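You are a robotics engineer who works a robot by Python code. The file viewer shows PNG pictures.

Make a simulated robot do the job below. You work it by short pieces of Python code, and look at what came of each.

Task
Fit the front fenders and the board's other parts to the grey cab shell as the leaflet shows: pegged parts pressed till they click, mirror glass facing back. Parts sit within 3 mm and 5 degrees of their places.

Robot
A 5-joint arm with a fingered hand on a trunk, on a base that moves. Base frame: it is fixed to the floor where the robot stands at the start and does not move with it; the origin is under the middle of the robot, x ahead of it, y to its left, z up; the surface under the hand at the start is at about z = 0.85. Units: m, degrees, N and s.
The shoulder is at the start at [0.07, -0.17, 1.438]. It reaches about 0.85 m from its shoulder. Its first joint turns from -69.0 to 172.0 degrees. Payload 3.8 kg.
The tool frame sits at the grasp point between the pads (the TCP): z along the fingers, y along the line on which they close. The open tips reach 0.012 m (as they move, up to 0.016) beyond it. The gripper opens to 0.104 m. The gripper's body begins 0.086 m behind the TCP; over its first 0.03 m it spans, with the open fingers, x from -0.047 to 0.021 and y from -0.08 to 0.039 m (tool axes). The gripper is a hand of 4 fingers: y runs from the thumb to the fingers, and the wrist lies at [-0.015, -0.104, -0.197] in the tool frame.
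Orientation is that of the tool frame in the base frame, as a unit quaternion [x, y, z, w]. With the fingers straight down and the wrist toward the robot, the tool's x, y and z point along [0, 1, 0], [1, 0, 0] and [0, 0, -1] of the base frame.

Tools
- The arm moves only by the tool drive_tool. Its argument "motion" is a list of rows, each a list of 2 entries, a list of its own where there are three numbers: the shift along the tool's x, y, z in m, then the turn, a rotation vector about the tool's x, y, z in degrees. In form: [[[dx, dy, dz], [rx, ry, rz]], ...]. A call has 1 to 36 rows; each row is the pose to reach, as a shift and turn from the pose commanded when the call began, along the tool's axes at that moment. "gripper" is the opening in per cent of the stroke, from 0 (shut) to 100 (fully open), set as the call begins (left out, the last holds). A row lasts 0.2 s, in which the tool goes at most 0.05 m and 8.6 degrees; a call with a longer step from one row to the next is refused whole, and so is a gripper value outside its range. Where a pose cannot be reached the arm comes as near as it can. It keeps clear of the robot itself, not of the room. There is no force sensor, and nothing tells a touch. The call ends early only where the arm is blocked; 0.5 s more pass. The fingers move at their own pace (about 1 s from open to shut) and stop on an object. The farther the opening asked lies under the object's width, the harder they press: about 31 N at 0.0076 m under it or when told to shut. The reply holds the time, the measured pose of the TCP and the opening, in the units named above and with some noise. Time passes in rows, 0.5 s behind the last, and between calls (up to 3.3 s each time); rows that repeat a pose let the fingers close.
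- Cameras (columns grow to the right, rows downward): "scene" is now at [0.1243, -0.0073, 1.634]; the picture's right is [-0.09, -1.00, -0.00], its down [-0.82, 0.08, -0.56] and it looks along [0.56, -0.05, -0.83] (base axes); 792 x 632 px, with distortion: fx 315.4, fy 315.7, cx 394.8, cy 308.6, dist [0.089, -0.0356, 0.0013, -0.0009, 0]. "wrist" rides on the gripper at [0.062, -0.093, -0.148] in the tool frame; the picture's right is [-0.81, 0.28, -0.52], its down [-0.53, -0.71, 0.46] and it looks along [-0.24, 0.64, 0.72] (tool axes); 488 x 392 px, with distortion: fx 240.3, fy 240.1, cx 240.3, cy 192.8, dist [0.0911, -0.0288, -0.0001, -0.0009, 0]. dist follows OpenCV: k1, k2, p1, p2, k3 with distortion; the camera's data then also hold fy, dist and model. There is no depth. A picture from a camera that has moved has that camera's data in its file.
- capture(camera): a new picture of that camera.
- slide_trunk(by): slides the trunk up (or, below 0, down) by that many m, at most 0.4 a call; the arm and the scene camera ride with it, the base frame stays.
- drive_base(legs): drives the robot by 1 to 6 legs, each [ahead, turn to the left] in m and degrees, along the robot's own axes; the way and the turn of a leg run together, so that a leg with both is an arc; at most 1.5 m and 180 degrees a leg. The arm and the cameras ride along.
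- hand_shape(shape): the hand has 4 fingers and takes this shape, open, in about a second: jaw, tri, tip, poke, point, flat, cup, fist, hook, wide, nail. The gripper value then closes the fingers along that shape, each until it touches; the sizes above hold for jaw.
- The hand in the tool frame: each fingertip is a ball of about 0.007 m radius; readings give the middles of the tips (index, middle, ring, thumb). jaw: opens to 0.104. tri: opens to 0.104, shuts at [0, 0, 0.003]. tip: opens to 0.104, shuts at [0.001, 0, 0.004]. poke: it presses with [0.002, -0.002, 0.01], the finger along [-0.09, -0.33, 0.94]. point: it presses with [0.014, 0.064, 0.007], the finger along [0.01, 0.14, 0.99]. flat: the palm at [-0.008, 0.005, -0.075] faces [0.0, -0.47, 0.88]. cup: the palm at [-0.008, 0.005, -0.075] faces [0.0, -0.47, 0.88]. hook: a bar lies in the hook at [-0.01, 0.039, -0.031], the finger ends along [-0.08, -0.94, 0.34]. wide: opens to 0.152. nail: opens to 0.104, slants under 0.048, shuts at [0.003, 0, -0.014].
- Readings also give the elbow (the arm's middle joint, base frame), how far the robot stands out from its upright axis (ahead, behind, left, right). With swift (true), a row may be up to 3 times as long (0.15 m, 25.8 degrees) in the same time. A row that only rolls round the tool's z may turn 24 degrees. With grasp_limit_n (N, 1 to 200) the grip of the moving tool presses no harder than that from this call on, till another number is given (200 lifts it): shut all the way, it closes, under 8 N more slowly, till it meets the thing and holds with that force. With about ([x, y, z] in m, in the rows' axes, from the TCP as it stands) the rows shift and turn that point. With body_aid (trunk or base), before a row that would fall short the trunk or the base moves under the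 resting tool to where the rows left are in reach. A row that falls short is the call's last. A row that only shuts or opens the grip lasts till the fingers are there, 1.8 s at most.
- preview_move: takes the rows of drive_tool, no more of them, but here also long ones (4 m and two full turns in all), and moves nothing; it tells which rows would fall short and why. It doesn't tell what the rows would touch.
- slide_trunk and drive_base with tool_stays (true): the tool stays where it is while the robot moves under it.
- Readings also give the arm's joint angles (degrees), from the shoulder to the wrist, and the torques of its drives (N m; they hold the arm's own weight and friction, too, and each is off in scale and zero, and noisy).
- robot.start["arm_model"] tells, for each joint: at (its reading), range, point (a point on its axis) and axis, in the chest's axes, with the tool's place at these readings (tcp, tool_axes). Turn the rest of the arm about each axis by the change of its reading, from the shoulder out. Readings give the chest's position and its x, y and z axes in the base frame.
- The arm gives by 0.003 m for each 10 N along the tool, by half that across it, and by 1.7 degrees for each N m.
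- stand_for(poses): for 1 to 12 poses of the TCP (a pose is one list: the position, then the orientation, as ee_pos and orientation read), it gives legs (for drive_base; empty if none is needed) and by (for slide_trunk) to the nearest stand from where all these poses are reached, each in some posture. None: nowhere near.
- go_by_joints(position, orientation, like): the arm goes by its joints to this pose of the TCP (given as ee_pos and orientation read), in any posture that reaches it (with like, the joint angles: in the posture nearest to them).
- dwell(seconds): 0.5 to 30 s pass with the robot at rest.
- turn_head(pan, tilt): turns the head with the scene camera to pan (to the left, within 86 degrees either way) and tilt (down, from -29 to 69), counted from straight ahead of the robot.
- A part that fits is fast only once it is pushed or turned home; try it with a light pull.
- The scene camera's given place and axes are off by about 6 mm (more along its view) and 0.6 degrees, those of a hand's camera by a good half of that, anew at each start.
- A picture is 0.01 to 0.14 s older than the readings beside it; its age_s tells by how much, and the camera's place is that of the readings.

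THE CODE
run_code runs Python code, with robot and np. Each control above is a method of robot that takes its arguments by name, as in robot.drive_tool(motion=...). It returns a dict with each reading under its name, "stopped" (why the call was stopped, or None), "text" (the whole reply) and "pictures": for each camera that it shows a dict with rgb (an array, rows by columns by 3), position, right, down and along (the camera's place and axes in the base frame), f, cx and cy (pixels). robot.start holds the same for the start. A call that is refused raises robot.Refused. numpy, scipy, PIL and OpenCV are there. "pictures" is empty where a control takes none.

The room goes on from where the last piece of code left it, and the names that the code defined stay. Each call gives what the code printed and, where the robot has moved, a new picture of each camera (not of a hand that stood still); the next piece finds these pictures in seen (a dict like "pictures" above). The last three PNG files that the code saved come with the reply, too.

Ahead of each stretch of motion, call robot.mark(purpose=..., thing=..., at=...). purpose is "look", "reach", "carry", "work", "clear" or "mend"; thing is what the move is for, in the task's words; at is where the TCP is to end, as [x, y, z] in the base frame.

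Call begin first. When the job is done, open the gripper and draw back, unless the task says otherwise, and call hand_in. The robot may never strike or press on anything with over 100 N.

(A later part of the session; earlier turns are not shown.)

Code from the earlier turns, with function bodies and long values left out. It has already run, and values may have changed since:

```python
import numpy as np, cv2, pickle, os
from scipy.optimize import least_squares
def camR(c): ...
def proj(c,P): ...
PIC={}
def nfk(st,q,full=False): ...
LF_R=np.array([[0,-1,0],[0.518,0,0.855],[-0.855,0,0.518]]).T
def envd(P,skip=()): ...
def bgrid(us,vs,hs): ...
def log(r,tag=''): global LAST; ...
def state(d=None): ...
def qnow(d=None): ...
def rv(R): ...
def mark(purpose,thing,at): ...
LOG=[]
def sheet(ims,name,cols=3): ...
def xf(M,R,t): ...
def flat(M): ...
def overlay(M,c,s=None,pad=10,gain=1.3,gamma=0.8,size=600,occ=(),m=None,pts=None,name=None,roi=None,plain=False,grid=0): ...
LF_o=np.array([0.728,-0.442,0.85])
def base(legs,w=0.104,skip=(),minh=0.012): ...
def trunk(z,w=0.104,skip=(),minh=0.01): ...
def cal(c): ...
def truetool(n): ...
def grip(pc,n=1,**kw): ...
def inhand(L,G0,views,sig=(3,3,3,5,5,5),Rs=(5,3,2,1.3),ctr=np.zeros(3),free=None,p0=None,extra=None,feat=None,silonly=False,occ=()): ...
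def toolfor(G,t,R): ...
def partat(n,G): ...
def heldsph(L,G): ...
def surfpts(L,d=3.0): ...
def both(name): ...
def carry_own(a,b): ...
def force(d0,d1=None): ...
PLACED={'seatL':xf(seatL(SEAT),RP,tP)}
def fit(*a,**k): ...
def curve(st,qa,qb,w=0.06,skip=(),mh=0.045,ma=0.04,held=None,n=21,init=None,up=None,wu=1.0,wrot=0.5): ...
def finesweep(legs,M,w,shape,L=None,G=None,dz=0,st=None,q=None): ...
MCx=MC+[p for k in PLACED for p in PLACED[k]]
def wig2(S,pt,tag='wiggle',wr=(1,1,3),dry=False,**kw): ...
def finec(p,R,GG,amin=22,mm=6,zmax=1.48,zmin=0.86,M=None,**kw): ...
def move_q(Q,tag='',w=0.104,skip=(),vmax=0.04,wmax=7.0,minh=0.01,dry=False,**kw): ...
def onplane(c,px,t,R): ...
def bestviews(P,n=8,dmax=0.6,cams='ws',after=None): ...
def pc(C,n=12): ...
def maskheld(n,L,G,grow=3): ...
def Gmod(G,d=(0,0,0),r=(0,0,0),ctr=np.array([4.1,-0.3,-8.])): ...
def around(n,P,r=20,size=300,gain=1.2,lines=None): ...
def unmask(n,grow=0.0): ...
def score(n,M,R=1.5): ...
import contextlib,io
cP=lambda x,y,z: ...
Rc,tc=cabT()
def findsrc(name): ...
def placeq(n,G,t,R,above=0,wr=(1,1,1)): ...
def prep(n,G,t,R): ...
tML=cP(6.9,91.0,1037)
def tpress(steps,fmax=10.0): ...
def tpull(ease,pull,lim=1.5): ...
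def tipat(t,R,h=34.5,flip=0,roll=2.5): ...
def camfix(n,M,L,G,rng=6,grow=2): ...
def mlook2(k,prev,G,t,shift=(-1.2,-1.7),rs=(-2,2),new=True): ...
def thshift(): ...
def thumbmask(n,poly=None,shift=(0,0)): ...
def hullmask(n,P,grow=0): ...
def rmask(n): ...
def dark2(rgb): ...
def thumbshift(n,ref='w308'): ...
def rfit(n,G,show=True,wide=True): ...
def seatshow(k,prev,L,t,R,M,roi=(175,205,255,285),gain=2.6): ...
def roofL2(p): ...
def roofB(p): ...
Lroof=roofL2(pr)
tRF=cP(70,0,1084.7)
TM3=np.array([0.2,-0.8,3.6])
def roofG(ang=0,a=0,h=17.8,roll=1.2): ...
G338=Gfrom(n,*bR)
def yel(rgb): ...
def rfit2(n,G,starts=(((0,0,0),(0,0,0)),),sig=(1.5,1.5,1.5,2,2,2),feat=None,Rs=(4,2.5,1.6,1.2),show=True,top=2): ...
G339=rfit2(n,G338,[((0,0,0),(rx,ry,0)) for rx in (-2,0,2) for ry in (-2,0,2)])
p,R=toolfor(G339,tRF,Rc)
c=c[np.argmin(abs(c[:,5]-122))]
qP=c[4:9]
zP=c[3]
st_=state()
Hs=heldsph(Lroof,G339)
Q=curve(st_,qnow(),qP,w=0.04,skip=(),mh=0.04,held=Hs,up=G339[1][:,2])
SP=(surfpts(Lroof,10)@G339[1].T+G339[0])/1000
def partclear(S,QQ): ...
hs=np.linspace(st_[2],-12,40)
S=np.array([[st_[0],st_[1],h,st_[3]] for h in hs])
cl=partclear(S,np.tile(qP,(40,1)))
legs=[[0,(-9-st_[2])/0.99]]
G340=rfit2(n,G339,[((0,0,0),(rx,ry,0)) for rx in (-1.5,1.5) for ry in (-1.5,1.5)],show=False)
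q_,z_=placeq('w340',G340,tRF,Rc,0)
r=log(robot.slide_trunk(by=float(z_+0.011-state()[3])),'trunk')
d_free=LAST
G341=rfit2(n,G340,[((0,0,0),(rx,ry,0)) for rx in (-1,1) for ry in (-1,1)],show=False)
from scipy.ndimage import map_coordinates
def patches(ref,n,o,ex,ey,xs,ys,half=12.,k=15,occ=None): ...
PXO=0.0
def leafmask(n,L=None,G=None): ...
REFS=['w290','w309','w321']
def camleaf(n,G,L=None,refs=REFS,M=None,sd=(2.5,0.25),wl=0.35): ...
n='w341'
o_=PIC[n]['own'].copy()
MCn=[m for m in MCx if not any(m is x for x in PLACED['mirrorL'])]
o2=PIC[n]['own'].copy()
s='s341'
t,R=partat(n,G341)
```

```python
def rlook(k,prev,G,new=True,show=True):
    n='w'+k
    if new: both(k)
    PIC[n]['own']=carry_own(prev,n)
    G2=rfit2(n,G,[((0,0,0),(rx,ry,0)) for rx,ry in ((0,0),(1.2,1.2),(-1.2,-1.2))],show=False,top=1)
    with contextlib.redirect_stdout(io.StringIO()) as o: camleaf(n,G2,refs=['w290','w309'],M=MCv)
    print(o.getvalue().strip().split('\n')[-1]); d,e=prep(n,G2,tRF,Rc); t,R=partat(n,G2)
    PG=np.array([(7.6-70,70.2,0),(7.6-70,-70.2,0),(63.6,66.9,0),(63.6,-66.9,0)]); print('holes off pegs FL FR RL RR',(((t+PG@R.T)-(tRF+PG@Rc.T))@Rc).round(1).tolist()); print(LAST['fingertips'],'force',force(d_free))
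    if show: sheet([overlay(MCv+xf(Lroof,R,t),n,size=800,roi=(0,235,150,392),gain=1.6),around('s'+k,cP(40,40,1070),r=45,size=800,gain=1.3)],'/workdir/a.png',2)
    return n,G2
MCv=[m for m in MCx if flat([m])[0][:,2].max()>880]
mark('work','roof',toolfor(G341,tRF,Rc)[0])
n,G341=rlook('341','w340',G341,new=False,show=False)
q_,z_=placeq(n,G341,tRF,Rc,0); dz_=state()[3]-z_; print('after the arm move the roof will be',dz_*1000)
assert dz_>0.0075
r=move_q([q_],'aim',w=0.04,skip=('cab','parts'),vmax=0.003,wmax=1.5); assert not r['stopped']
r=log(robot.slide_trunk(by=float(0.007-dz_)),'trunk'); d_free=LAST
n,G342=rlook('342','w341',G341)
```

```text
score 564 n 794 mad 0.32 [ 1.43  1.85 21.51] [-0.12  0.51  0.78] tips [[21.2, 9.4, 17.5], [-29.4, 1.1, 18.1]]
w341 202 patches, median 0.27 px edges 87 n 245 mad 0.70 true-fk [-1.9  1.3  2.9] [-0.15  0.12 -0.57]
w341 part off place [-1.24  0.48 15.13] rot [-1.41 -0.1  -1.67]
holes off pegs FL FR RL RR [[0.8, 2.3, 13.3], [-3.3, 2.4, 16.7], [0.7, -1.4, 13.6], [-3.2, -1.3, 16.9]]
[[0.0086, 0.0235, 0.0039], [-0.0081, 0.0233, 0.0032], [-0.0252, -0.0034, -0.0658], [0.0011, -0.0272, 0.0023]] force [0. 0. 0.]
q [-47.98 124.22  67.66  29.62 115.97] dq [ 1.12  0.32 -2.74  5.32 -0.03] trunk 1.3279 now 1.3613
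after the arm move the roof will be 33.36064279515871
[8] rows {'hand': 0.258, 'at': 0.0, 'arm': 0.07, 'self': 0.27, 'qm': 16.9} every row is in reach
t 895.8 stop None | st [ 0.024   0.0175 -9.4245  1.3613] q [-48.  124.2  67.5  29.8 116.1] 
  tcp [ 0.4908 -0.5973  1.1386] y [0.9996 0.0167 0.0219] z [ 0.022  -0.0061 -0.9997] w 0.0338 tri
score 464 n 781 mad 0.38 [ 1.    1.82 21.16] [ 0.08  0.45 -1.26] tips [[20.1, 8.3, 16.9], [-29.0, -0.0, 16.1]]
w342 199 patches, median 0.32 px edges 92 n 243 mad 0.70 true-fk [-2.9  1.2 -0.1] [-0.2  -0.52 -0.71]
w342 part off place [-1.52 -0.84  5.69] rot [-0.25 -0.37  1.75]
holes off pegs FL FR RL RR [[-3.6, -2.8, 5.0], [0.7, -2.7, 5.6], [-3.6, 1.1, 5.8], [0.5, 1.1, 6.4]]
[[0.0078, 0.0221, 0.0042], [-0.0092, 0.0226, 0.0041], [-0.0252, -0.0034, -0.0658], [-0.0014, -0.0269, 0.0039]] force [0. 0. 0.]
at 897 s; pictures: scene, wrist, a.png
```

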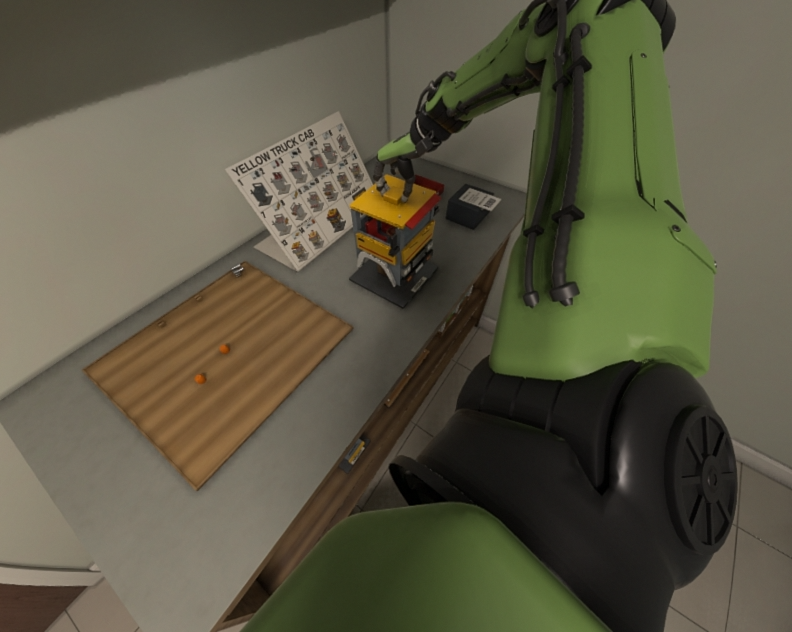

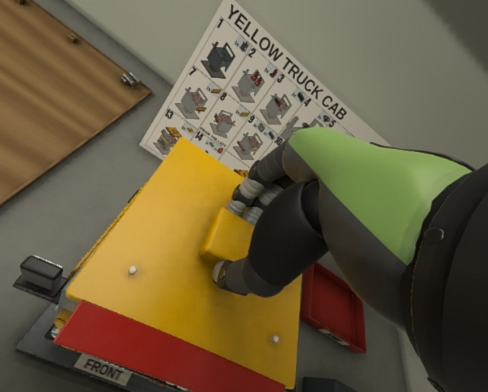

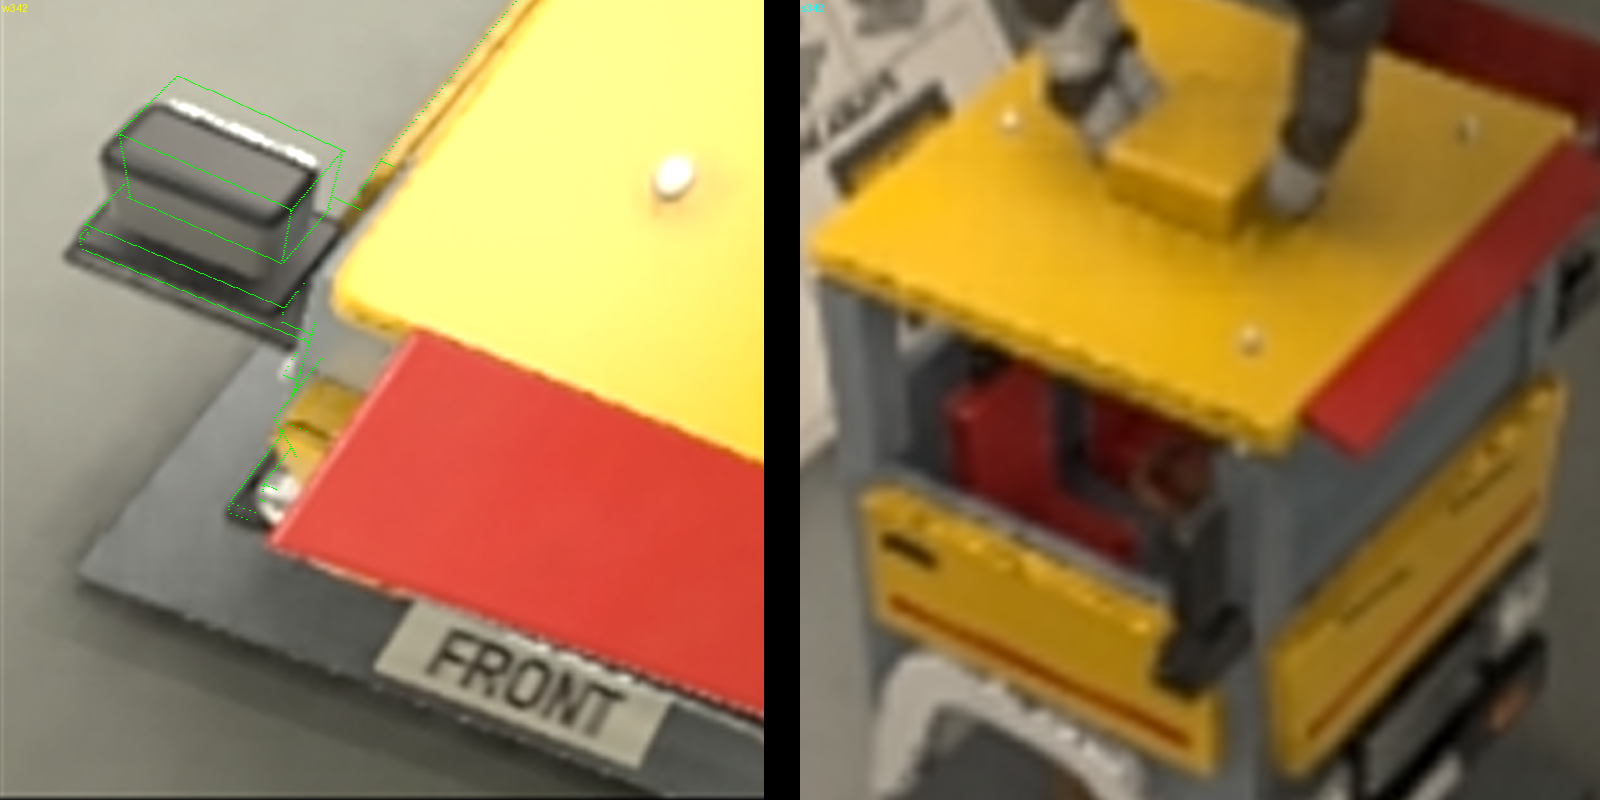

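```python
def blobw(n,P,r=5.0):
    """centre of a whitish peg on the yellow roof"""
    c=cal(n); uv=proj(c,np.array([P])/1000)[0]; I=c['rgb'][...,2].astype(float)
    for it in range(4):
        x0,y0=int(uv[0]-r-1),int(uv[1]-r-1); W=I[y0:y0+int(2*r+4),x0:x0+int(2*r+4)]; Y,X=np.mgrid[y0:y0+W.shape[0],x0:x0+W.shape[1]]
        k=np.hypot(X-uv[0],Y-uv[1])<r+1; b0=np.median(W[~k]); w=np.clip(W-(b0+0.45*(W[k].max()-b0)),0,None)*k; uv=np.array([(w*X).sum(),(w*Y).sum()])/w.sum()
    return uv
RPG=[]
for y in (54.2,-54.2):
    L_=[]
    for k,G_ in (('w338',G338),('w339',G339),('w340',G340),('w341',G341)):
        t,R=partat(k,G_); uv=blobw(k,t+R@np.array([-51,y,11.7])); L_.append(onplane(cal(k),uv,t+R@np.array([0,0,11.7]),R))
    print(np.round(L_,2).tolist()); RPG.append(np.r_[np.mean(L_[2:],0),11.7])
RPG=np.array(RPG)
def rfit3(n,G,rzs=(-2,0,2),top=2):
    unmask(n,3); t,R=partat(n,G); UV=np.array([blobw(n,t+R@p_,r=7) for p_ in RPG]); UV=np.array([blobw(n,t+R@np.r_[onplane(cal(n),uv,t+R@np.array([0,0,11.7]),R),11.7]) for uv in UV]); c=cal(n); pt,Rt=truetool(n); out=[]
    ex=lambda G_: ((proj(c,(pt*1000+(G_[0]+RPG@G_[1].T)@Rt.T)/1000)-UV)/0.12).ravel()
    for rz in rzs:
        for rx,ry in ((0,0),(1.2,1.2),(-1.2,-1.2)):
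            with contextlib.redirect_stdout(io.StringIO()): G3=inhand(Lroof,Gmod(G,(0,0,0),(rx,ry,rz),ctr=TM3),[n],sig=(1.5,1.5,1,2,2,2),Rs=(3.5,2.2,1.5,1.1),ctr=TM3,extra=ex)
            out.append((score(n,xf(Lroof,*partat(n,G3)[::-1])),G3))
    out.sort(key=lambda x:-x[0][0])
    for s,G3 in out[:top]: print('score %.0f n %d mad %.2f'%s,G3[0].round(2),rv(G3[1]@G338[1].T).round(2),'peg px',(ex(G3)*0.12).round(1))
    return out[0][1]
def rlook(k,prev,G,new=True,show=True):
    n='w'+k
    if new: both(k)
    PIC[n]['own']=carry_own(prev,n); G2=rfit3(n,G,top=1); res_=[]
    with contextlib.redirect_stdout(io.StringIO()) as o:
        camfix(n,MCx,Lroof,G2,rng=6); camleaf(n,G2,refs=['w290','w309','w321'],M=MCv)
    print(o.getvalue().strip().split('\n')[0][:90]); print(o.getvalue().strip().split('\n')[-1]); d,e=prep(n,G2,tRF,Rc); t,R=partat(n,G2)
    PG=np.array([(7.6-70,70.2,0),(7.6-70,-70.2,0),(63.6,66.9,0),(63.6,-66.9,0)]); print('holes off pegs FL FR RL RR',(((t+PG@R.T)-(tRF+PG@Rc.T))@Rc).round(1).tolist()); print(LAST['fingertips'],'force',force(d_free))
    unmask(n,0)
    if show: sheet([overlay(MCv+xf(Lroof,R,t),n,size=800,roi=(0,235,150,392),gain=1.6),overlay(xf(Lroof,R,t),n,size=800,gain=1.2)],'/workdir/a.png',2)
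    return n,G2
n,G341=rlook('341','w340',G341,new=False,show=False)
n,G342=rlook('342','w341',G342,new=False)
print([d['joint torques'] for d in LOG[-3:]])
```

```text
[[-50.36, 54.25], [-50.42, 54.21], [-49.99, 54.34], [-50.1, 54.26]]
[[-50.41, -53.52], [-50.37, -53.5], [-50.26, -52.99], [-50.25, -52.9]]
score 566 n 799 mad 0.31 [ 1.43  1.86 21.54] [-0.14  0.49  0.77] peg px [-0.  -0.1  0.   0. ]
w341 score 387 n 721 mad 0.46 true-fk [ 0.   1.9 -1.7] [ 0.34 -0.18 -0.24] [386, 368, 366,
w341 296 patches, median 0.42 px edges 197 n 451 mad 0.69 true-fk [-0.8  1.9 -0.5] [-0.19 -0.27 -0.65]
w341 part off place [-0.04  1.11 11.76] rot [-1.47 -0.51 -1.75]
holes off pegs FL FR RL RR [[2.2, 3.0, 9.4], [-2.2, 3.1, 13.0], [2.0, -0.9, 10.6], [-2.1, -0.8, 14.1]]
[[0.0078, 0.0221, 0.0042], [-0.0092, 0.0226, 0.0041], [-0.0252, -0.0034, -0.0658], [-0.0014, -0.0269, 0.0039]] force [0. 0. 0.]
score 526 n 806 mad 0.37 [ 0.46  1.85 21.32] [ 0.11  0.95 -1.5 ] peg px [ 0.2  0.1 -0.3 -0.2]
w342 score 357 n 579 mad 0.30 true-fk [ 0.5  0.7 -2.2] [ 0.33  0.42 -0.65] [355, 353, 346,
w342 290 patches, median 0.41 px edges 216 n 437 mad 0.55 true-fk [-0.4  1.   1.8] [-0.17 -0.06 -0.66]
w342 part off place [ 0.79 -1.58  7.48] rot [0.29 0.13 2.03]
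holes off pegs FL FR RL RR [[-1.7, -3.8, 8.0], [3.3, -3.7, 7.3], [-1.6, 0.6, 7.7], [3.1, 0.7, 7.0]]
[[0.0078, 0.0221, 0.0042], [-0.0092, 0.0226, 0.0041], [-0.0252, -0.0034, -0.0658], [-0.0014, -0.0269, 0.0039]] force [0. 0. 0.]
[[13.29, 5.79, -0.63, -4.27, 0.1, -0.18, 0.15], [13.87, 6.05, -0.54, -4.21, 0.08, -0.1, 0.16], [11.67, 6.17, -0.71, -3.36, 0.07, 0.06, 0.18]]
at 897 s; pictures: a.png
```

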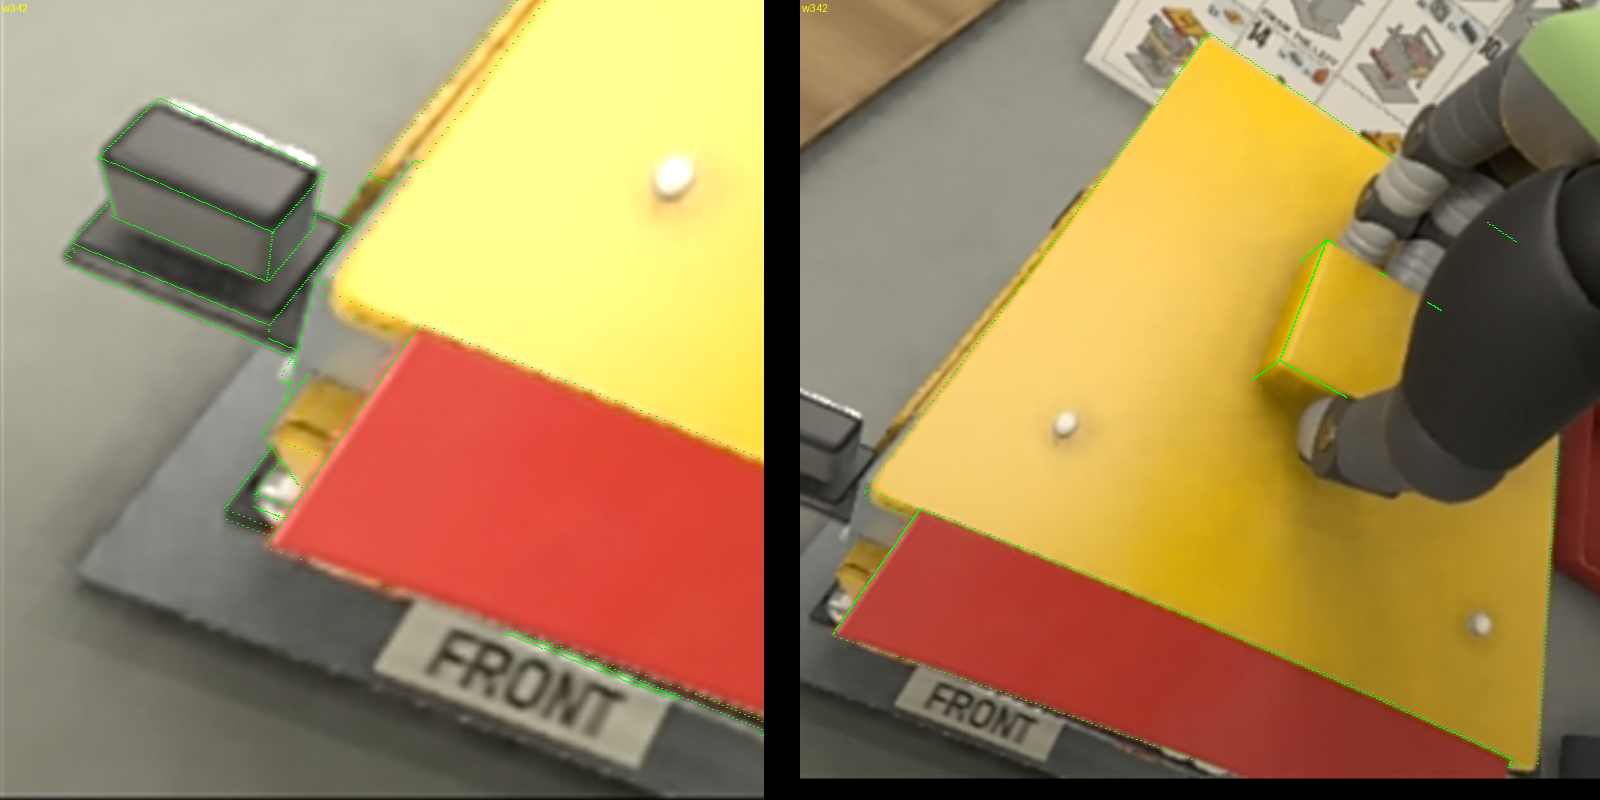

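```python
d_free=LOG[-2]
r=grip(0,1,grasp_limit_n=7)
for i in range(3):
    r=log(robot.dwell(seconds=1.0),'dwell'); print(r['fingertips'][:2],r['fingertips'][3],force(d_free))
n,G343=rlook('343','w342',G342)
```

```text
grip None 0.0349 [[0.0078, 0.0221, 0.0042], [-0.0077, 0.0226, 0.0029], [-0.0252, -0.0034, -0.0658], [-0.0014, -0.0269, 0.0039]]
[[0.0095, 0.0231, 0.0042], [-0.0088, 0.0225, 0.0038]] [-0.0014, -0.0269, 0.0039] [ 1.5  1.3 -4.7]
[[0.0095, 0.0231, 0.0042], [-0.0088, 0.0225, 0.0038]] [-0.0004, -0.0279, 0.0031] [ 1.2  1.1 -4.6]
[[0.0095, 0.0231, 0.0042], [-0.0088, 0.0225, 0.0038]] [-0.0004, -0.0279, 0.0031] [ 0.6  0.9 -4.1]
score 519 n 793 mad 0.37 [ 0.73  1.56 21.52] [ 0.13  1.01 -1.37] peg px [ 0.2  0.2 -0.3 -0.2]
w343 score 350 n 660 mad 0.42 true-fk [ 0.5  0.7 -0.2] [ 0.27 -0.27 -0.23] [349, 333, 328,
w343 288 patches, median 0.41 px edges 212 n 413 mad 0.50 true-fk [-0.1  0.8  1.4] [-0.26 -0.12 -0.64]
w343 part off place [ 1.03 -1.38  7.13] rot [0.33 0.13 2.  ]
holes off pegs FL FR RL RR [[-1.4, -3.6, 7.7], [3.5, -3.5, 6.9], [-1.3, 0.8, 7.4], [3.3, 0.9, 6.6]]
[[0.0095, 0.0231, 0.0042], [-0.0088, 0.0225, 0.0038], [-0.0252, -0.0034, -0.0658], [-0.0004, -0.0279, 0.0031]] force [ 0.6  0.9 -4.1]
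at 900 s; pictures: scene, wrist, a.png
```

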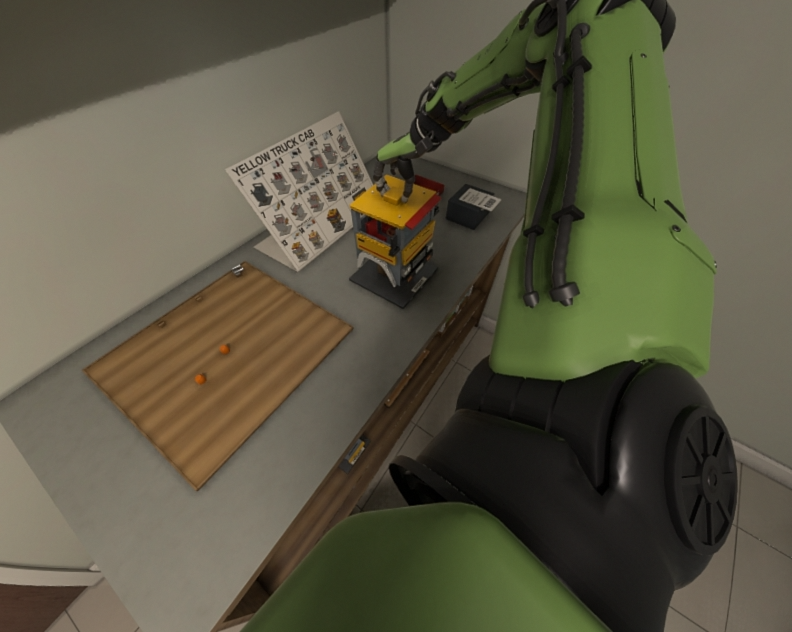

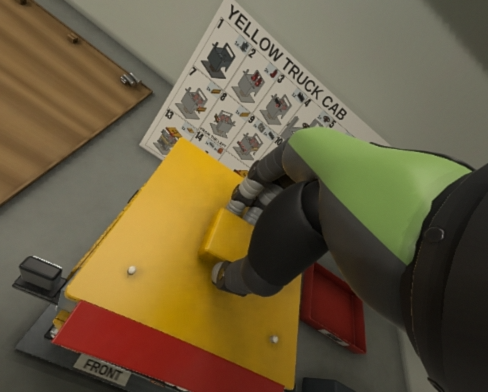

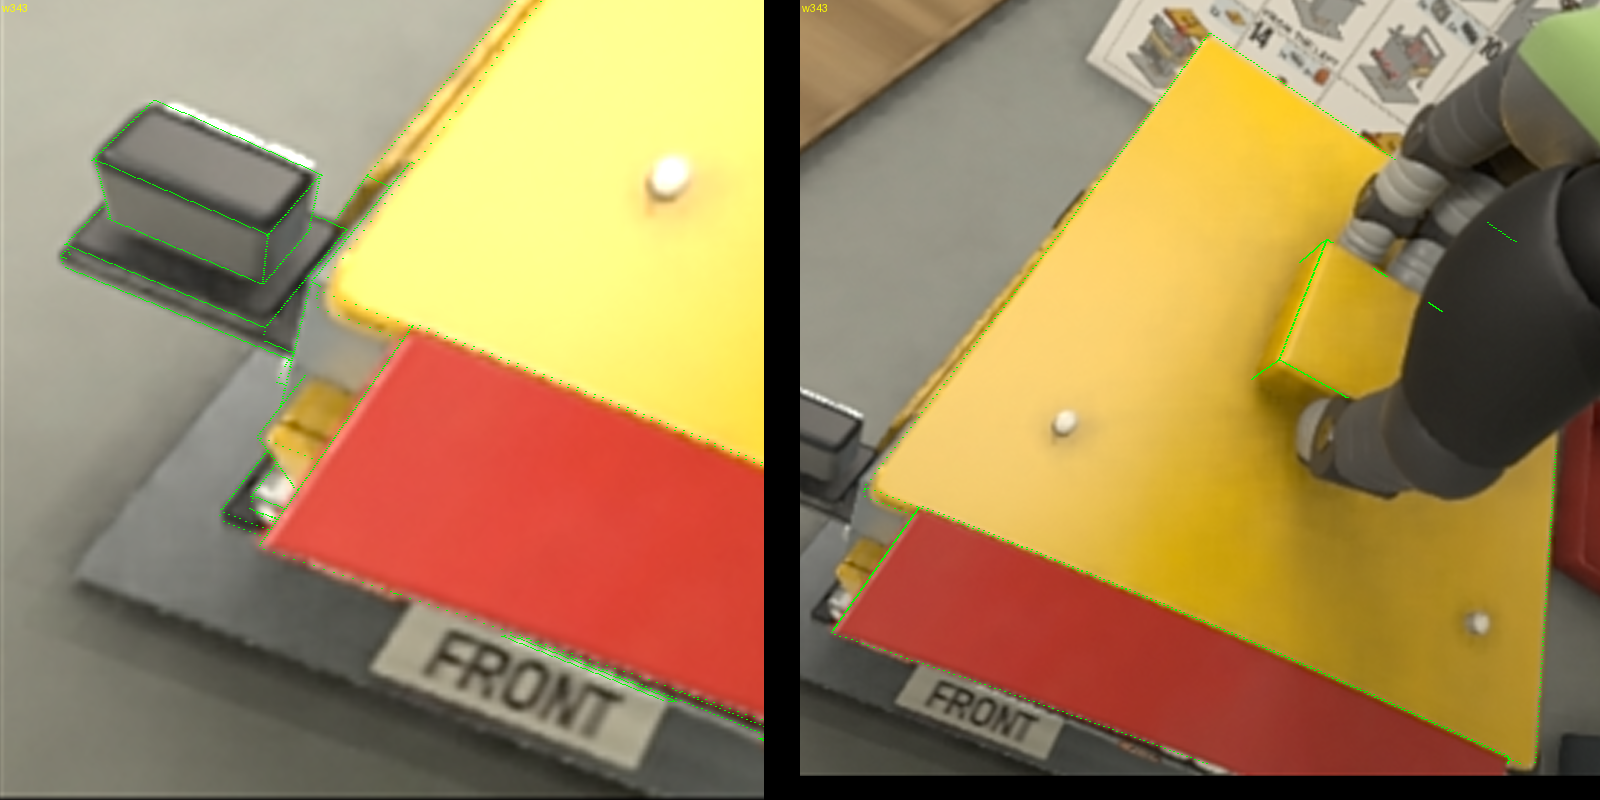

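```python
def camleaf(n,G,L=None,refs=REFS,M=None,sd=(2.5,0.25),wl=0.35,zc=None):
    L=Lroof if L is None else L; M=MCx if M is None else M
    for it in range(2):
        leafmask(n,L,G); D_=np.concatenate([patches(k,n,LF_o*1000,LF_R[:,0],LF_R[:,1],np.arange(15,440,20.),np.arange(15,300,20.)) for k in refs])
        c0_=cal(n); t0,R0=partat(n,G); tc_=camR(c0_).T@(t0-c0_['position']*1000)
        def ex(p,cs_):
            e=proj(cs_[0],D_[:,:3]/1000)-D_[:,3:]; e=(e/np.sqrt(1+(e/0.4)**2)/wl).ravel()
            if zc is None: return e
            return np.r_[e,((cs_[0]['position']*1000+camR(cs_[0])@tc_)[2]-zc[0])/zc[1]]
        unmask(n,0); maskheld(n,L,G,grow=2); o0=PIC[n]['own'].copy()
        fit(lambda p:M,{}, {},[n],Rs=(2.5,1.6,1.2) if it==0 else (1.5,1.1),own=np.array([sd[0]]*3+[sd[1]]*3),extra=ex); PIC[n]['own']=o0+fit.own[0]
    e=proj(cal(n),D_[:,:3]/1000)-D_[:,3:]; p,R=truetool(n); pf,Rf=nfk(state(PIC[n]['read']),qnow(PIC[n]['read']))
    print(n,len(D_),'patches, median %.2f px'%np.median(np.linalg.norm(e,axis=1)),'edges %.0f n %d mad %.2f'%score(n,M),'true-fk',((p-pf)*1000).round(1),rv(R@Rf.T).round(2))
PGc=np.array([(7.6-70,70.2,0),(7.6-70,-70.2,0),(63.6,66.9,0),(63.6,-66.9,0)])
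def rlook(k,prev,G,new=True,show=True,z=None,sz=0.05):
    n='w'+k
    if new: both(k)
    PIC[n]['own']=carry_own(prev,n); G2=rfit3(n,G,top=1)
    zc=(partat(n,G2)[0][2],0.25) if z is None else (1084.7+z,sz)
    with contextlib.redirect_stdout(io.StringIO()) as o:
        camfix(n,MCx,Lroof,G2,rng=6); camleaf(n,G2,refs=['w290','w309','w321'],M=MCv,zc=zc)
    print(o.getvalue().strip().split('\n')[-1]); d,e=prep(n,G2,tRF,Rc); t,R=partat(n,G2)
    print('holes off pegs FL FR RL RR',(((t+PGc@R.T)-(tRF+PGc@Rc.T))@Rc).round(1).tolist()); print(LAST['fingertips'][:2],LAST['fingertips'][3],'force',force(d_free))
    unmask(n,0)
    if show: sheet([overlay(MCv+xf(Lroof,R,t),n,size=800,roi=(0,235,150,392),gain=1.6),around('s'+k,cP(40,40,1070),r=45,size=800,gain=1.3)],'/workdir/a.png',2)
    return n,G2
n,G343=rlook('343','w342',G343,new=False,show=False,z=4.8)
q_,z_=placeq(n,G343,tRF,Rc,0); up_=z_+0.0075-state()[3]; print('trunk move',up_); assert -0.001<up_<0.04
r=log(robot.slide_trunk(by=float(up_)),'trunk')
r=move_q([q_],'aim',w=0.04,skip=('cab','parts'),vmax=0.003,wmax=1.5); assert not r['stopped']
n,G344=rlook('344','w343',G343)
```

```text
score 517 n 791 mad 0.38 [ 0.74  1.55 21.51] [ 0.15  1.03 -1.38] peg px [ 0.2  0.2 -0.3 -0.1]
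w343 288 patches, median 0.44 px edges 194 n 423 mad 0.60 true-fk [-0.4  1.1 -1. ] [-0.3  -0.48 -0.68]
w343 part off place [ 0.9  -1.13  4.8 ] rot [ 0.3  -0.2   1.97]
holes off pegs FL FR RL RR [[-1.5, -3.3, 4.9], [3.3, -3.2, 4.2], [-1.4, 1.0, 5.4], [3.2, 1.1, 4.7]]
[[0.0095, 0.0231, 0.0042], [-0.0088, 0.0225, 0.0038]] [-0.0004, -0.0279, 0.0031] force [ 0.6  0.9 -4.1]
q [-49.17 124.34  68.82  26.57 117.39] dq [-1.07 -0.06  1.72 -3.53  1.19] trunk 1.3439 now 1.3349
trunk move 0.016534441575989156
[6] rows {'hand': 0.254, 'at': 0.99, 'arm': 0.07, 'self': 0.27, 'qm': 16.8} every row is in reach
t 902.8 stop None | st [ 0.0238  0.019  -9.4245  1.3508] q [-49.1 124.3  68.8  26.7 117.2] 
  tcp [ 0.4903 -0.5951  1.1139] y [ 0.9997 -0.0161  0.0163] z [ 0.0161 -0.0155 -0.9997] w 0.0341 tri
score 547 n 788 mad 0.33 [ 1.12  1.66 22.03] [-0.01  1.15  0.07] peg px [-0.3 -0.1  0.3  0. ]
w344 298 patches, median 0.41 px edges 150 n 304 mad 0.56 true-fk [-0.7  1.2 -0.8] [-0.14 -0.03 -0.57]
w344 part off place [0.47 0.24 6.99] rot [ 0.28  0.25 -1.16]
holes off pegs FL FR RL RR [[1.9, 1.5, 7.6], [-0.9, 1.5, 6.9], [1.8, -1.1, 7.0], [-0.9, -1.0, 6.4]]
[[0.0095, 0.0231, 0.0042], [-0.0088, 0.0225, 0.0038]] [0.0004, -0.0282, 0.0023] force [ 2.2  0.2 -1.9]
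at 903 s; pictures: scene, wrist, a.png
```

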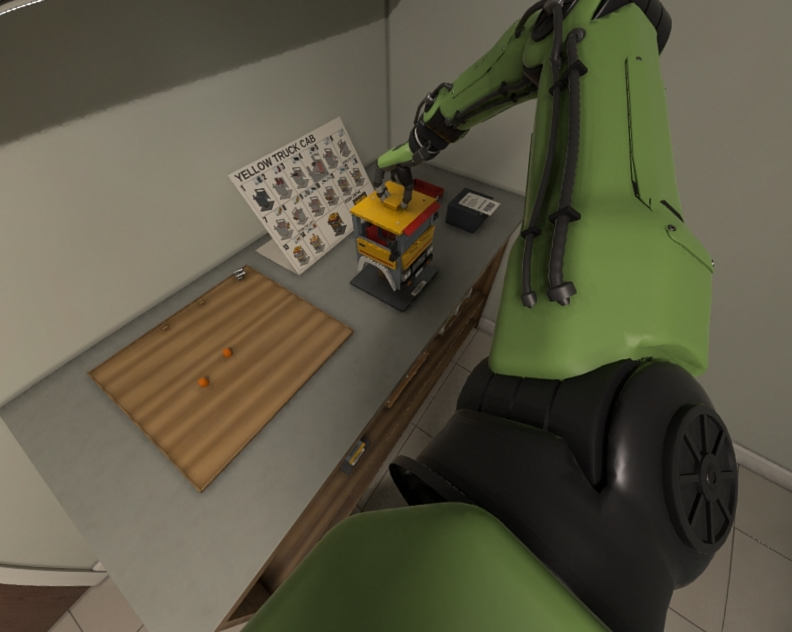

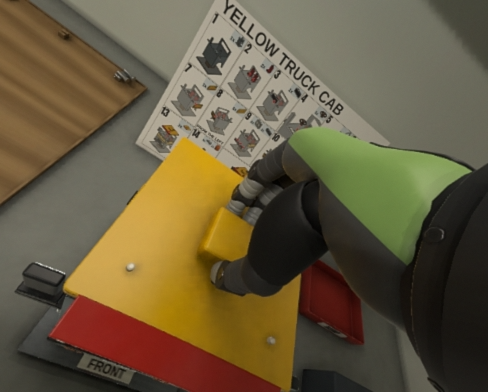

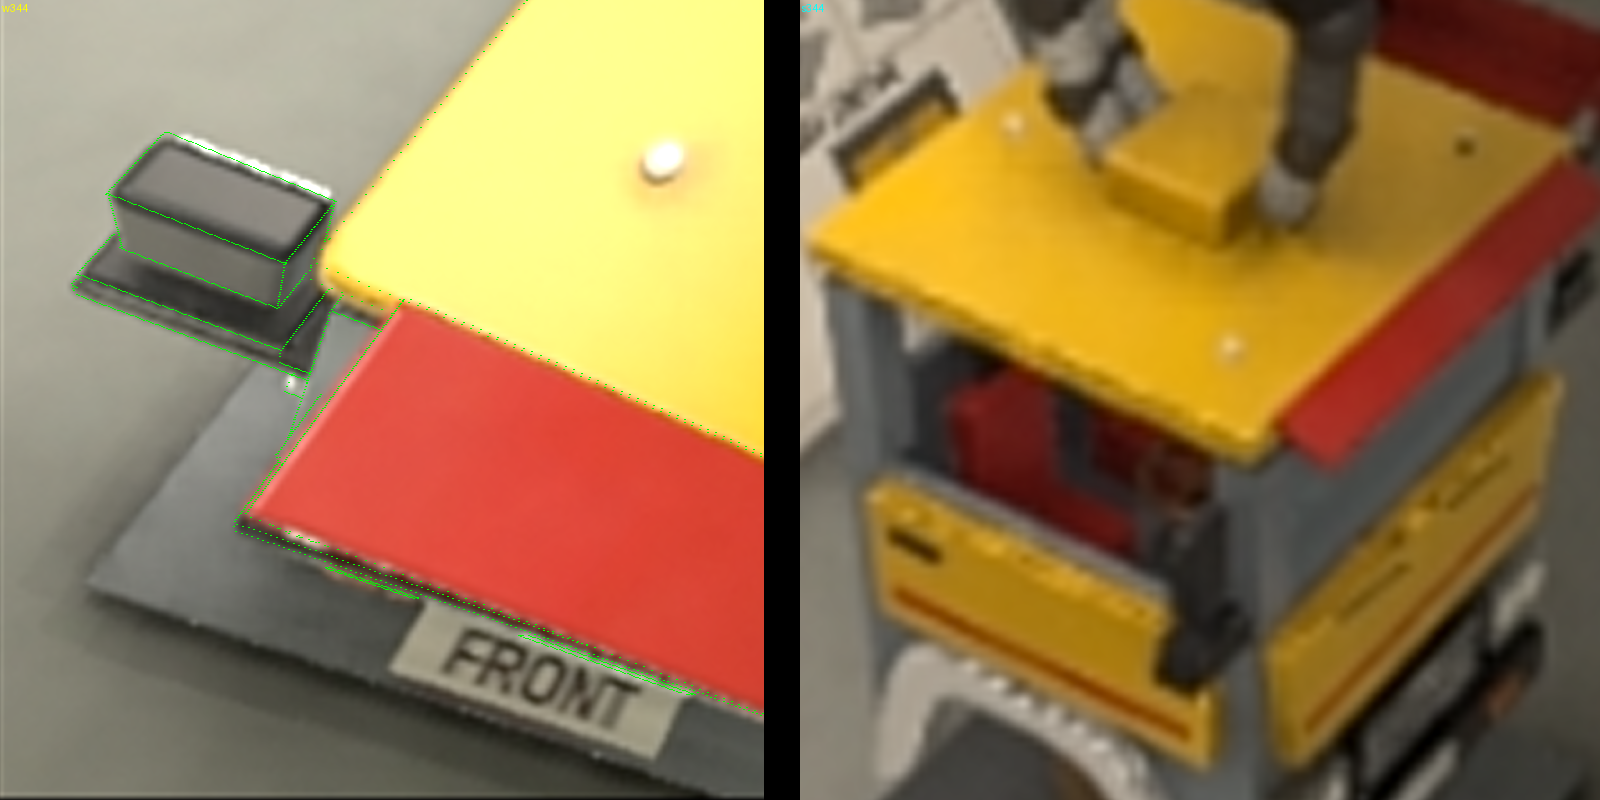

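```python
r=wig2([((-0.5,-0.2,0.3),(-0.25,-0.25,1.15))],G344[0]/1000,'aim',wr=(1,1,2.5)); d_free=LAST
n,G345=rlook('345','w344',G344,show=False)
t,R=partat(n,G345); E_=((t+PGc@R.T)-(tRF+PGc@Rc.T))@Rc; worst=np.hypot(E_[:,0],E_[:,1]).max(); print('worst',worst)
if worst<1.15:
    r=log(robot.slide_trunk(by=float(-(E_[:,2].mean()-1.8)/1000)),'trunk'); print('lowered',force(d_free))
    n,G346=rlook('346','w345',G345)
```

```text
planned turn [-0.63 -0.11  1.1 ] shift [-0.5 -0.2  0.3]
aim went [-0.5  0.3  0.1] [-0.54  0.06  1.11] w 0.0341 None
score 504 n 778 mad 0.38 [ 1.19  1.3  21.54] [ 0.6   1.3  -0.08] peg px [-0.  -0.1  0.   0.2]
w345 295 patches, median 0.38 px edges 152 n 311 mad 0.53 true-fk [-0.8  0.8 -0.5] [-0.14 -0.07 -0.6 ]
w345 part off place [-0.54  0.3   7.84] rot [-0.13  0.88  0.06]
holes off pegs FL FR RL RR [[-0.6, 0.2, 8.6], [-0.5, 0.2, 9.0], [-0.6, 0.4, 6.7], [-0.5, 0.4, 7.0]]
[[0.0095, 0.0231, 0.0042], [-0.0088, 0.0225, 0.0038]] [0.0004, -0.0282, 0.0023] force [0. 0. 0.]
worst 0.7078479877398033
lowered [ 3.   0.6 -3.1]
score 488 n 777 mad 0.42 [ 1.17  1.57 21.6 ] [-0.3   1.79 -0.19] peg px [ 0.  -0.   0.   0.1]
w346 295 patches, median 0.40 px edges 167 n 339 mad 0.57 true-fk [-1.7  1.8 -0.6] [-0.09  0.1  -0.57]
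w346 part off place [-0.42  0.3   2.91] rot [0.28 0.07 0.11]
holes off pegs FL FR RL RR [[-0.6, 0.2, 3.3], [-0.3, 0.2, 2.6], [-0.5, 0.4, 3.2], [-0.3, 0.4, 2.5]]
[[0.0095, 0.0231, 0.0042], [-0.0088, 0.0225, 0.0038]] [0.0004, -0.0282, 0.0023] force [ 3.   0.6 -3.1]
at 904 s; pictures: scene, wrist, a.png
```

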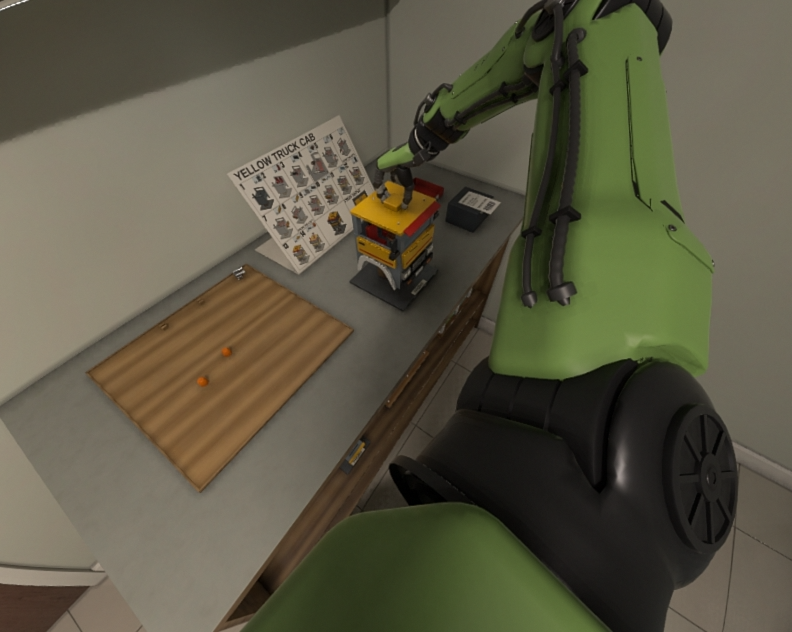

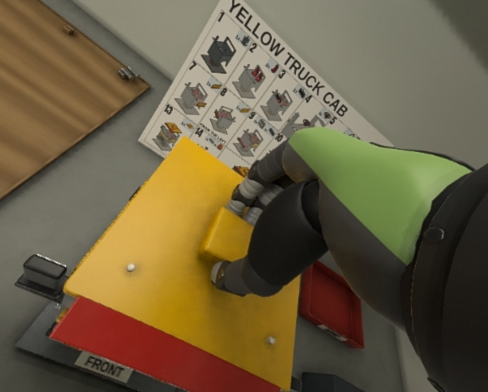

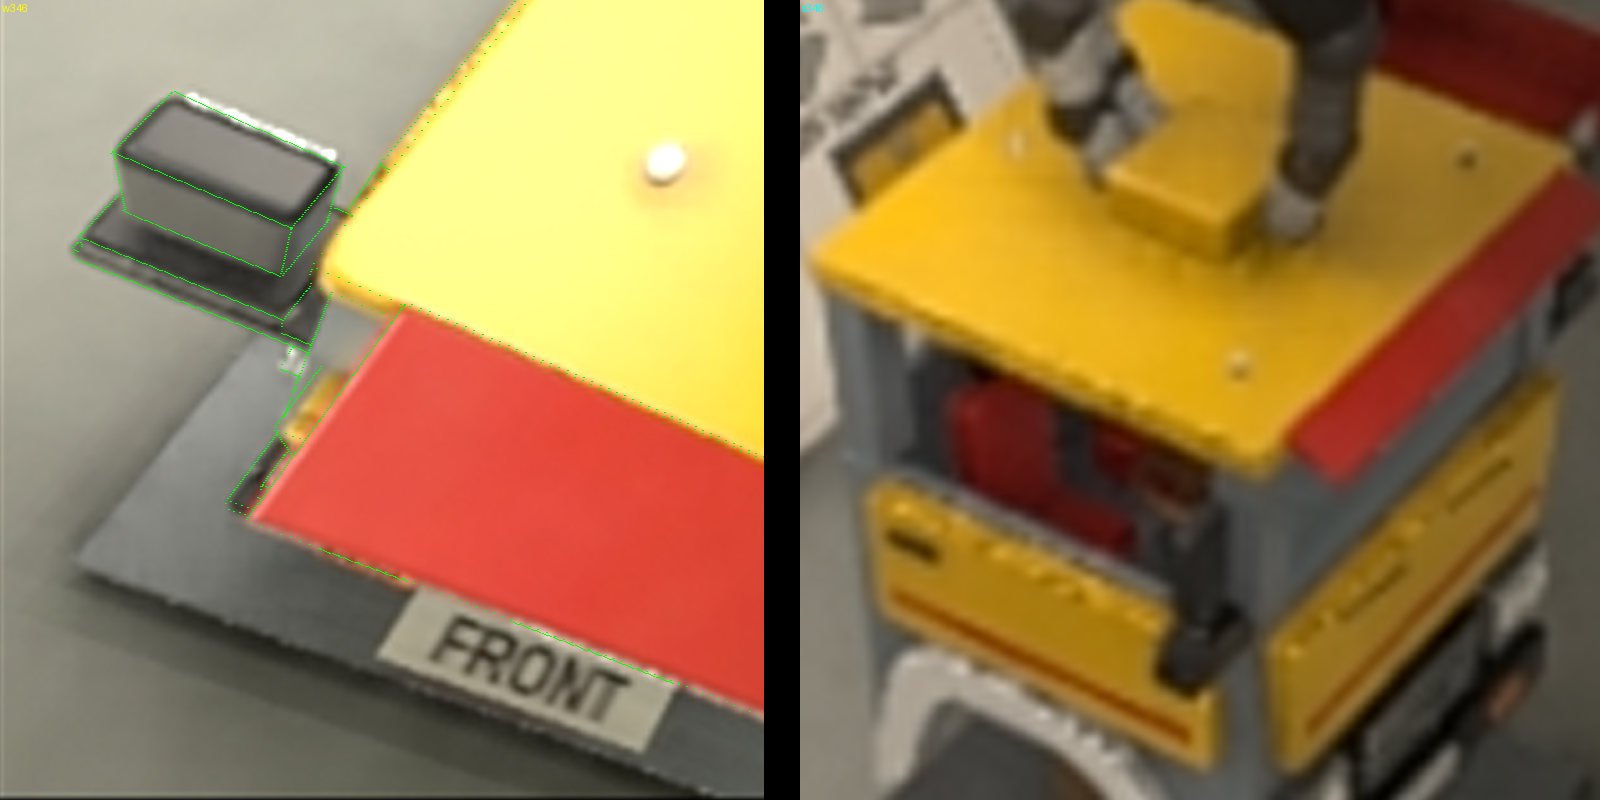

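```python
r=grip(0,1,grasp_limit_n=18)
tot=tpress((2.5,2.0,2.0,2.0,1.5,1.5),fmax=13)
n,G347=rlook('347','w346',G346)
PIC[n]['own']=PIC['w346']['own'].copy(); PIC[n]['own']=carry_own('w346',n)
for k in ('w343','w346','w347'):
    d=PIC[k]['read']; print(k,'fk z',(nfk(state(d),qnow(d))[0][2]*1000).round(1),'ee z',d['ee_pos'][2])
```

```text
grip None 0.0331 [[0.0079, 0.0217, 0.0043], [-0.0082, 0.0222, 0.0038], [-0.0249, -0.005, -0.0647], [-0.0009, -0.0266, 0.0029]]
down 2.5 [ 0.2  1.  -3.9] [0.0079, 0.0217, 0.0043] [-0.0004, -0.0269, 0.0037] None
down 4.5 [ 1.7  0.7 -8. ] [0.0079, 0.0217, 0.0043] [-0.0007, -0.0269, 0.0027] None
down 6.5 [  3.8   0.3 -12.9] [0.0079, 0.0217, 0.0043] [-0.0007, -0.0269, 0.0027] None
down 8.5 [  5.8   0.  -18. ] [0.0074, 0.0219, 0.0044] [-0.0007, -0.0269, 0.0027] None
score 497 n 791 mad 0.42 [ 1.08  0.96 21.17] [-0.27  2.14 -0.32] peg px [-0.  -0.   0.  -0.2]
w347 297 patches, median 0.41 px edges 174 n 379 mad 0.60 true-fk [-0.8  1.  -0.4] [-0.2  -0.22 -0.6 ]
w347 part off place [-0.31  0.32  1.6 ] rot [ 0.32 -0.11  0.03]
holes off pegs FL FR RL RR [[-0.3, 0.3, 1.9], [-0.3, 0.3, 1.1], [-0.3, 0.4, 2.1], [-0.3, 0.4, 1.3]]
[[0.0074, 0.0219, 0.0044], [-0.0082, 0.0222, 0.0038]] [-0.0007, -0.0269, 0.0027] force [  5.8   0.  -18. ]
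w343 fk z 1112.0 ee z 1.1141
w346 fk z 1109.9 ee z 1.1085
w347 fk z 1107.9 ee z 1.108
at 907 s; pictures: scene, wrist, a.png
```

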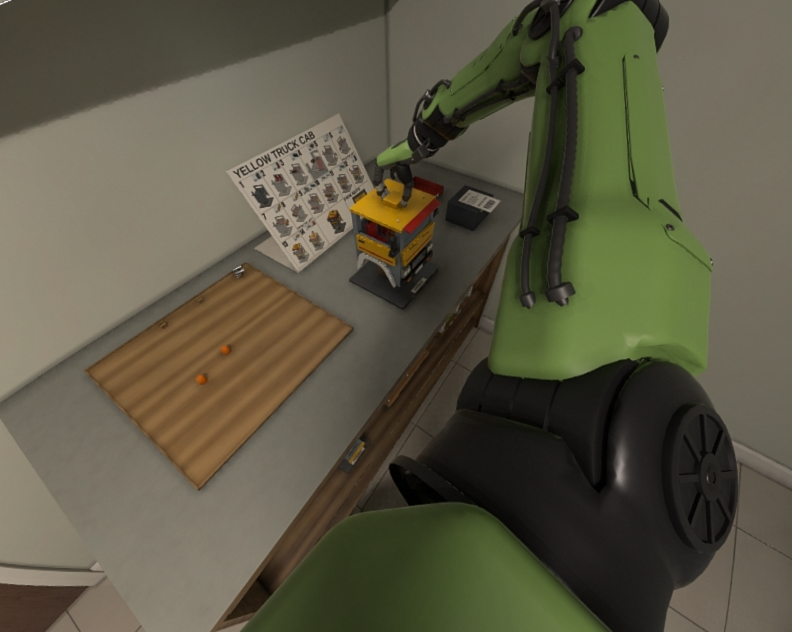

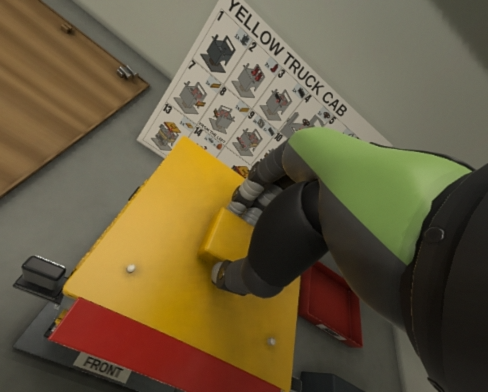

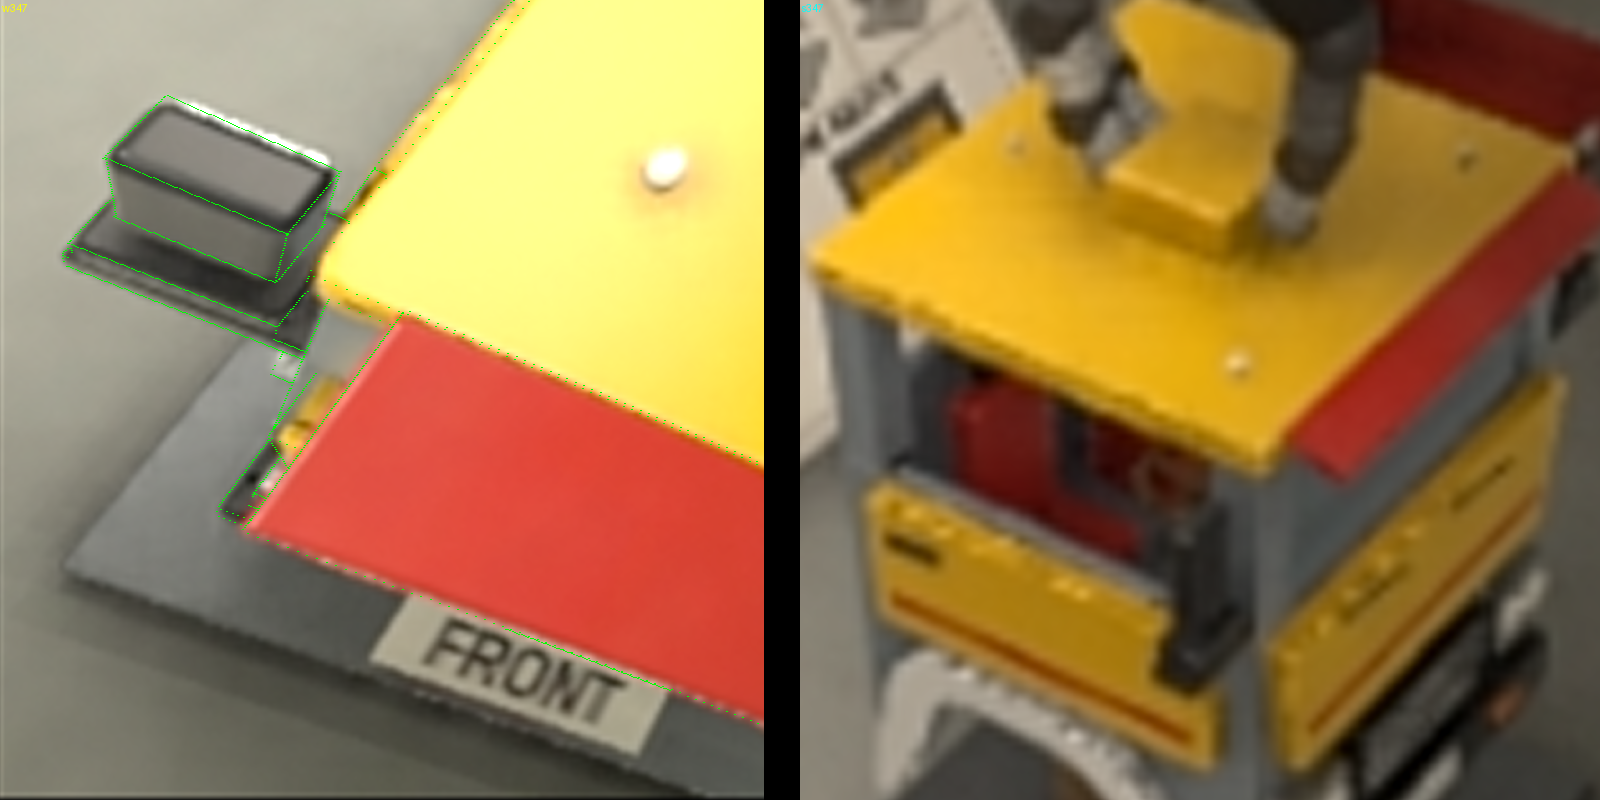

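```python
r=log(robot.slide_trunk(by=0.0075),'ease'); print('ease',force(d_free))
r=grip(0,1,grasp_limit_n=3)
for s_ in (0.003,0.002,0.002,0.002):
    r=log(robot.slide_trunk(by=s_),'light pull'); f=force(d_free); print('pull',f,r['fingertips'][0],r['fingertips'][3],r['ee_pos'][2])
    if f[2]>3.5: break
n,G348=rlook('348','w347',(G347[0]+[0,0,1.0],G347[1]))
```

```text
ease [ 1.   1.1 -3.9]
grip None 0.0321 [[0.0092, 0.022, 0.0046], [-0.0086, 0.0225, 0.0041], [-0.0241, -0.0039, -0.0663], [-0.0008, -0.0282, 0.0028]]
pull [-1.9  0.8  1.3] [0.0078, 0.0223, 0.0038] [-0.0008, -0.0282, 0.0028] 1.109
pull [-2.5  0.4  3.9] [0.0078, 0.0223, 0.0038] [-0.0008, -0.0282, 0.0028] 1.1095
score 500 n 791 mad 0.38 [ 0.94  1.43 22.88] [-0.25  1.62 -0.09] peg px [ 0.  -0.2 -0.1 -0. ]
w348 293 patches, median 0.40 px edges 157 n 310 mad 0.50 true-fk [-2.1  3.6 -0.7] [-0.11  0.08 -0.64]
w348 part off place [-0.41  0.26  2.57] rot [0.27 0.02 0.11]
holes off pegs FL FR RL RR [[-0.5, 0.1, 2.9], [-0.3, 0.1, 2.3], [-0.5, 0.4, 2.9], [-0.3, 0.4, 2.2]]
[[0.0078, 0.0223, 0.0038], [-0.008, 0.0231, 0.0038]] [-0.0008, -0.0282, 0.0028] force [-2.5  0.4  3.9]
at 910 s; pictures: scene, wrist, a.png
```

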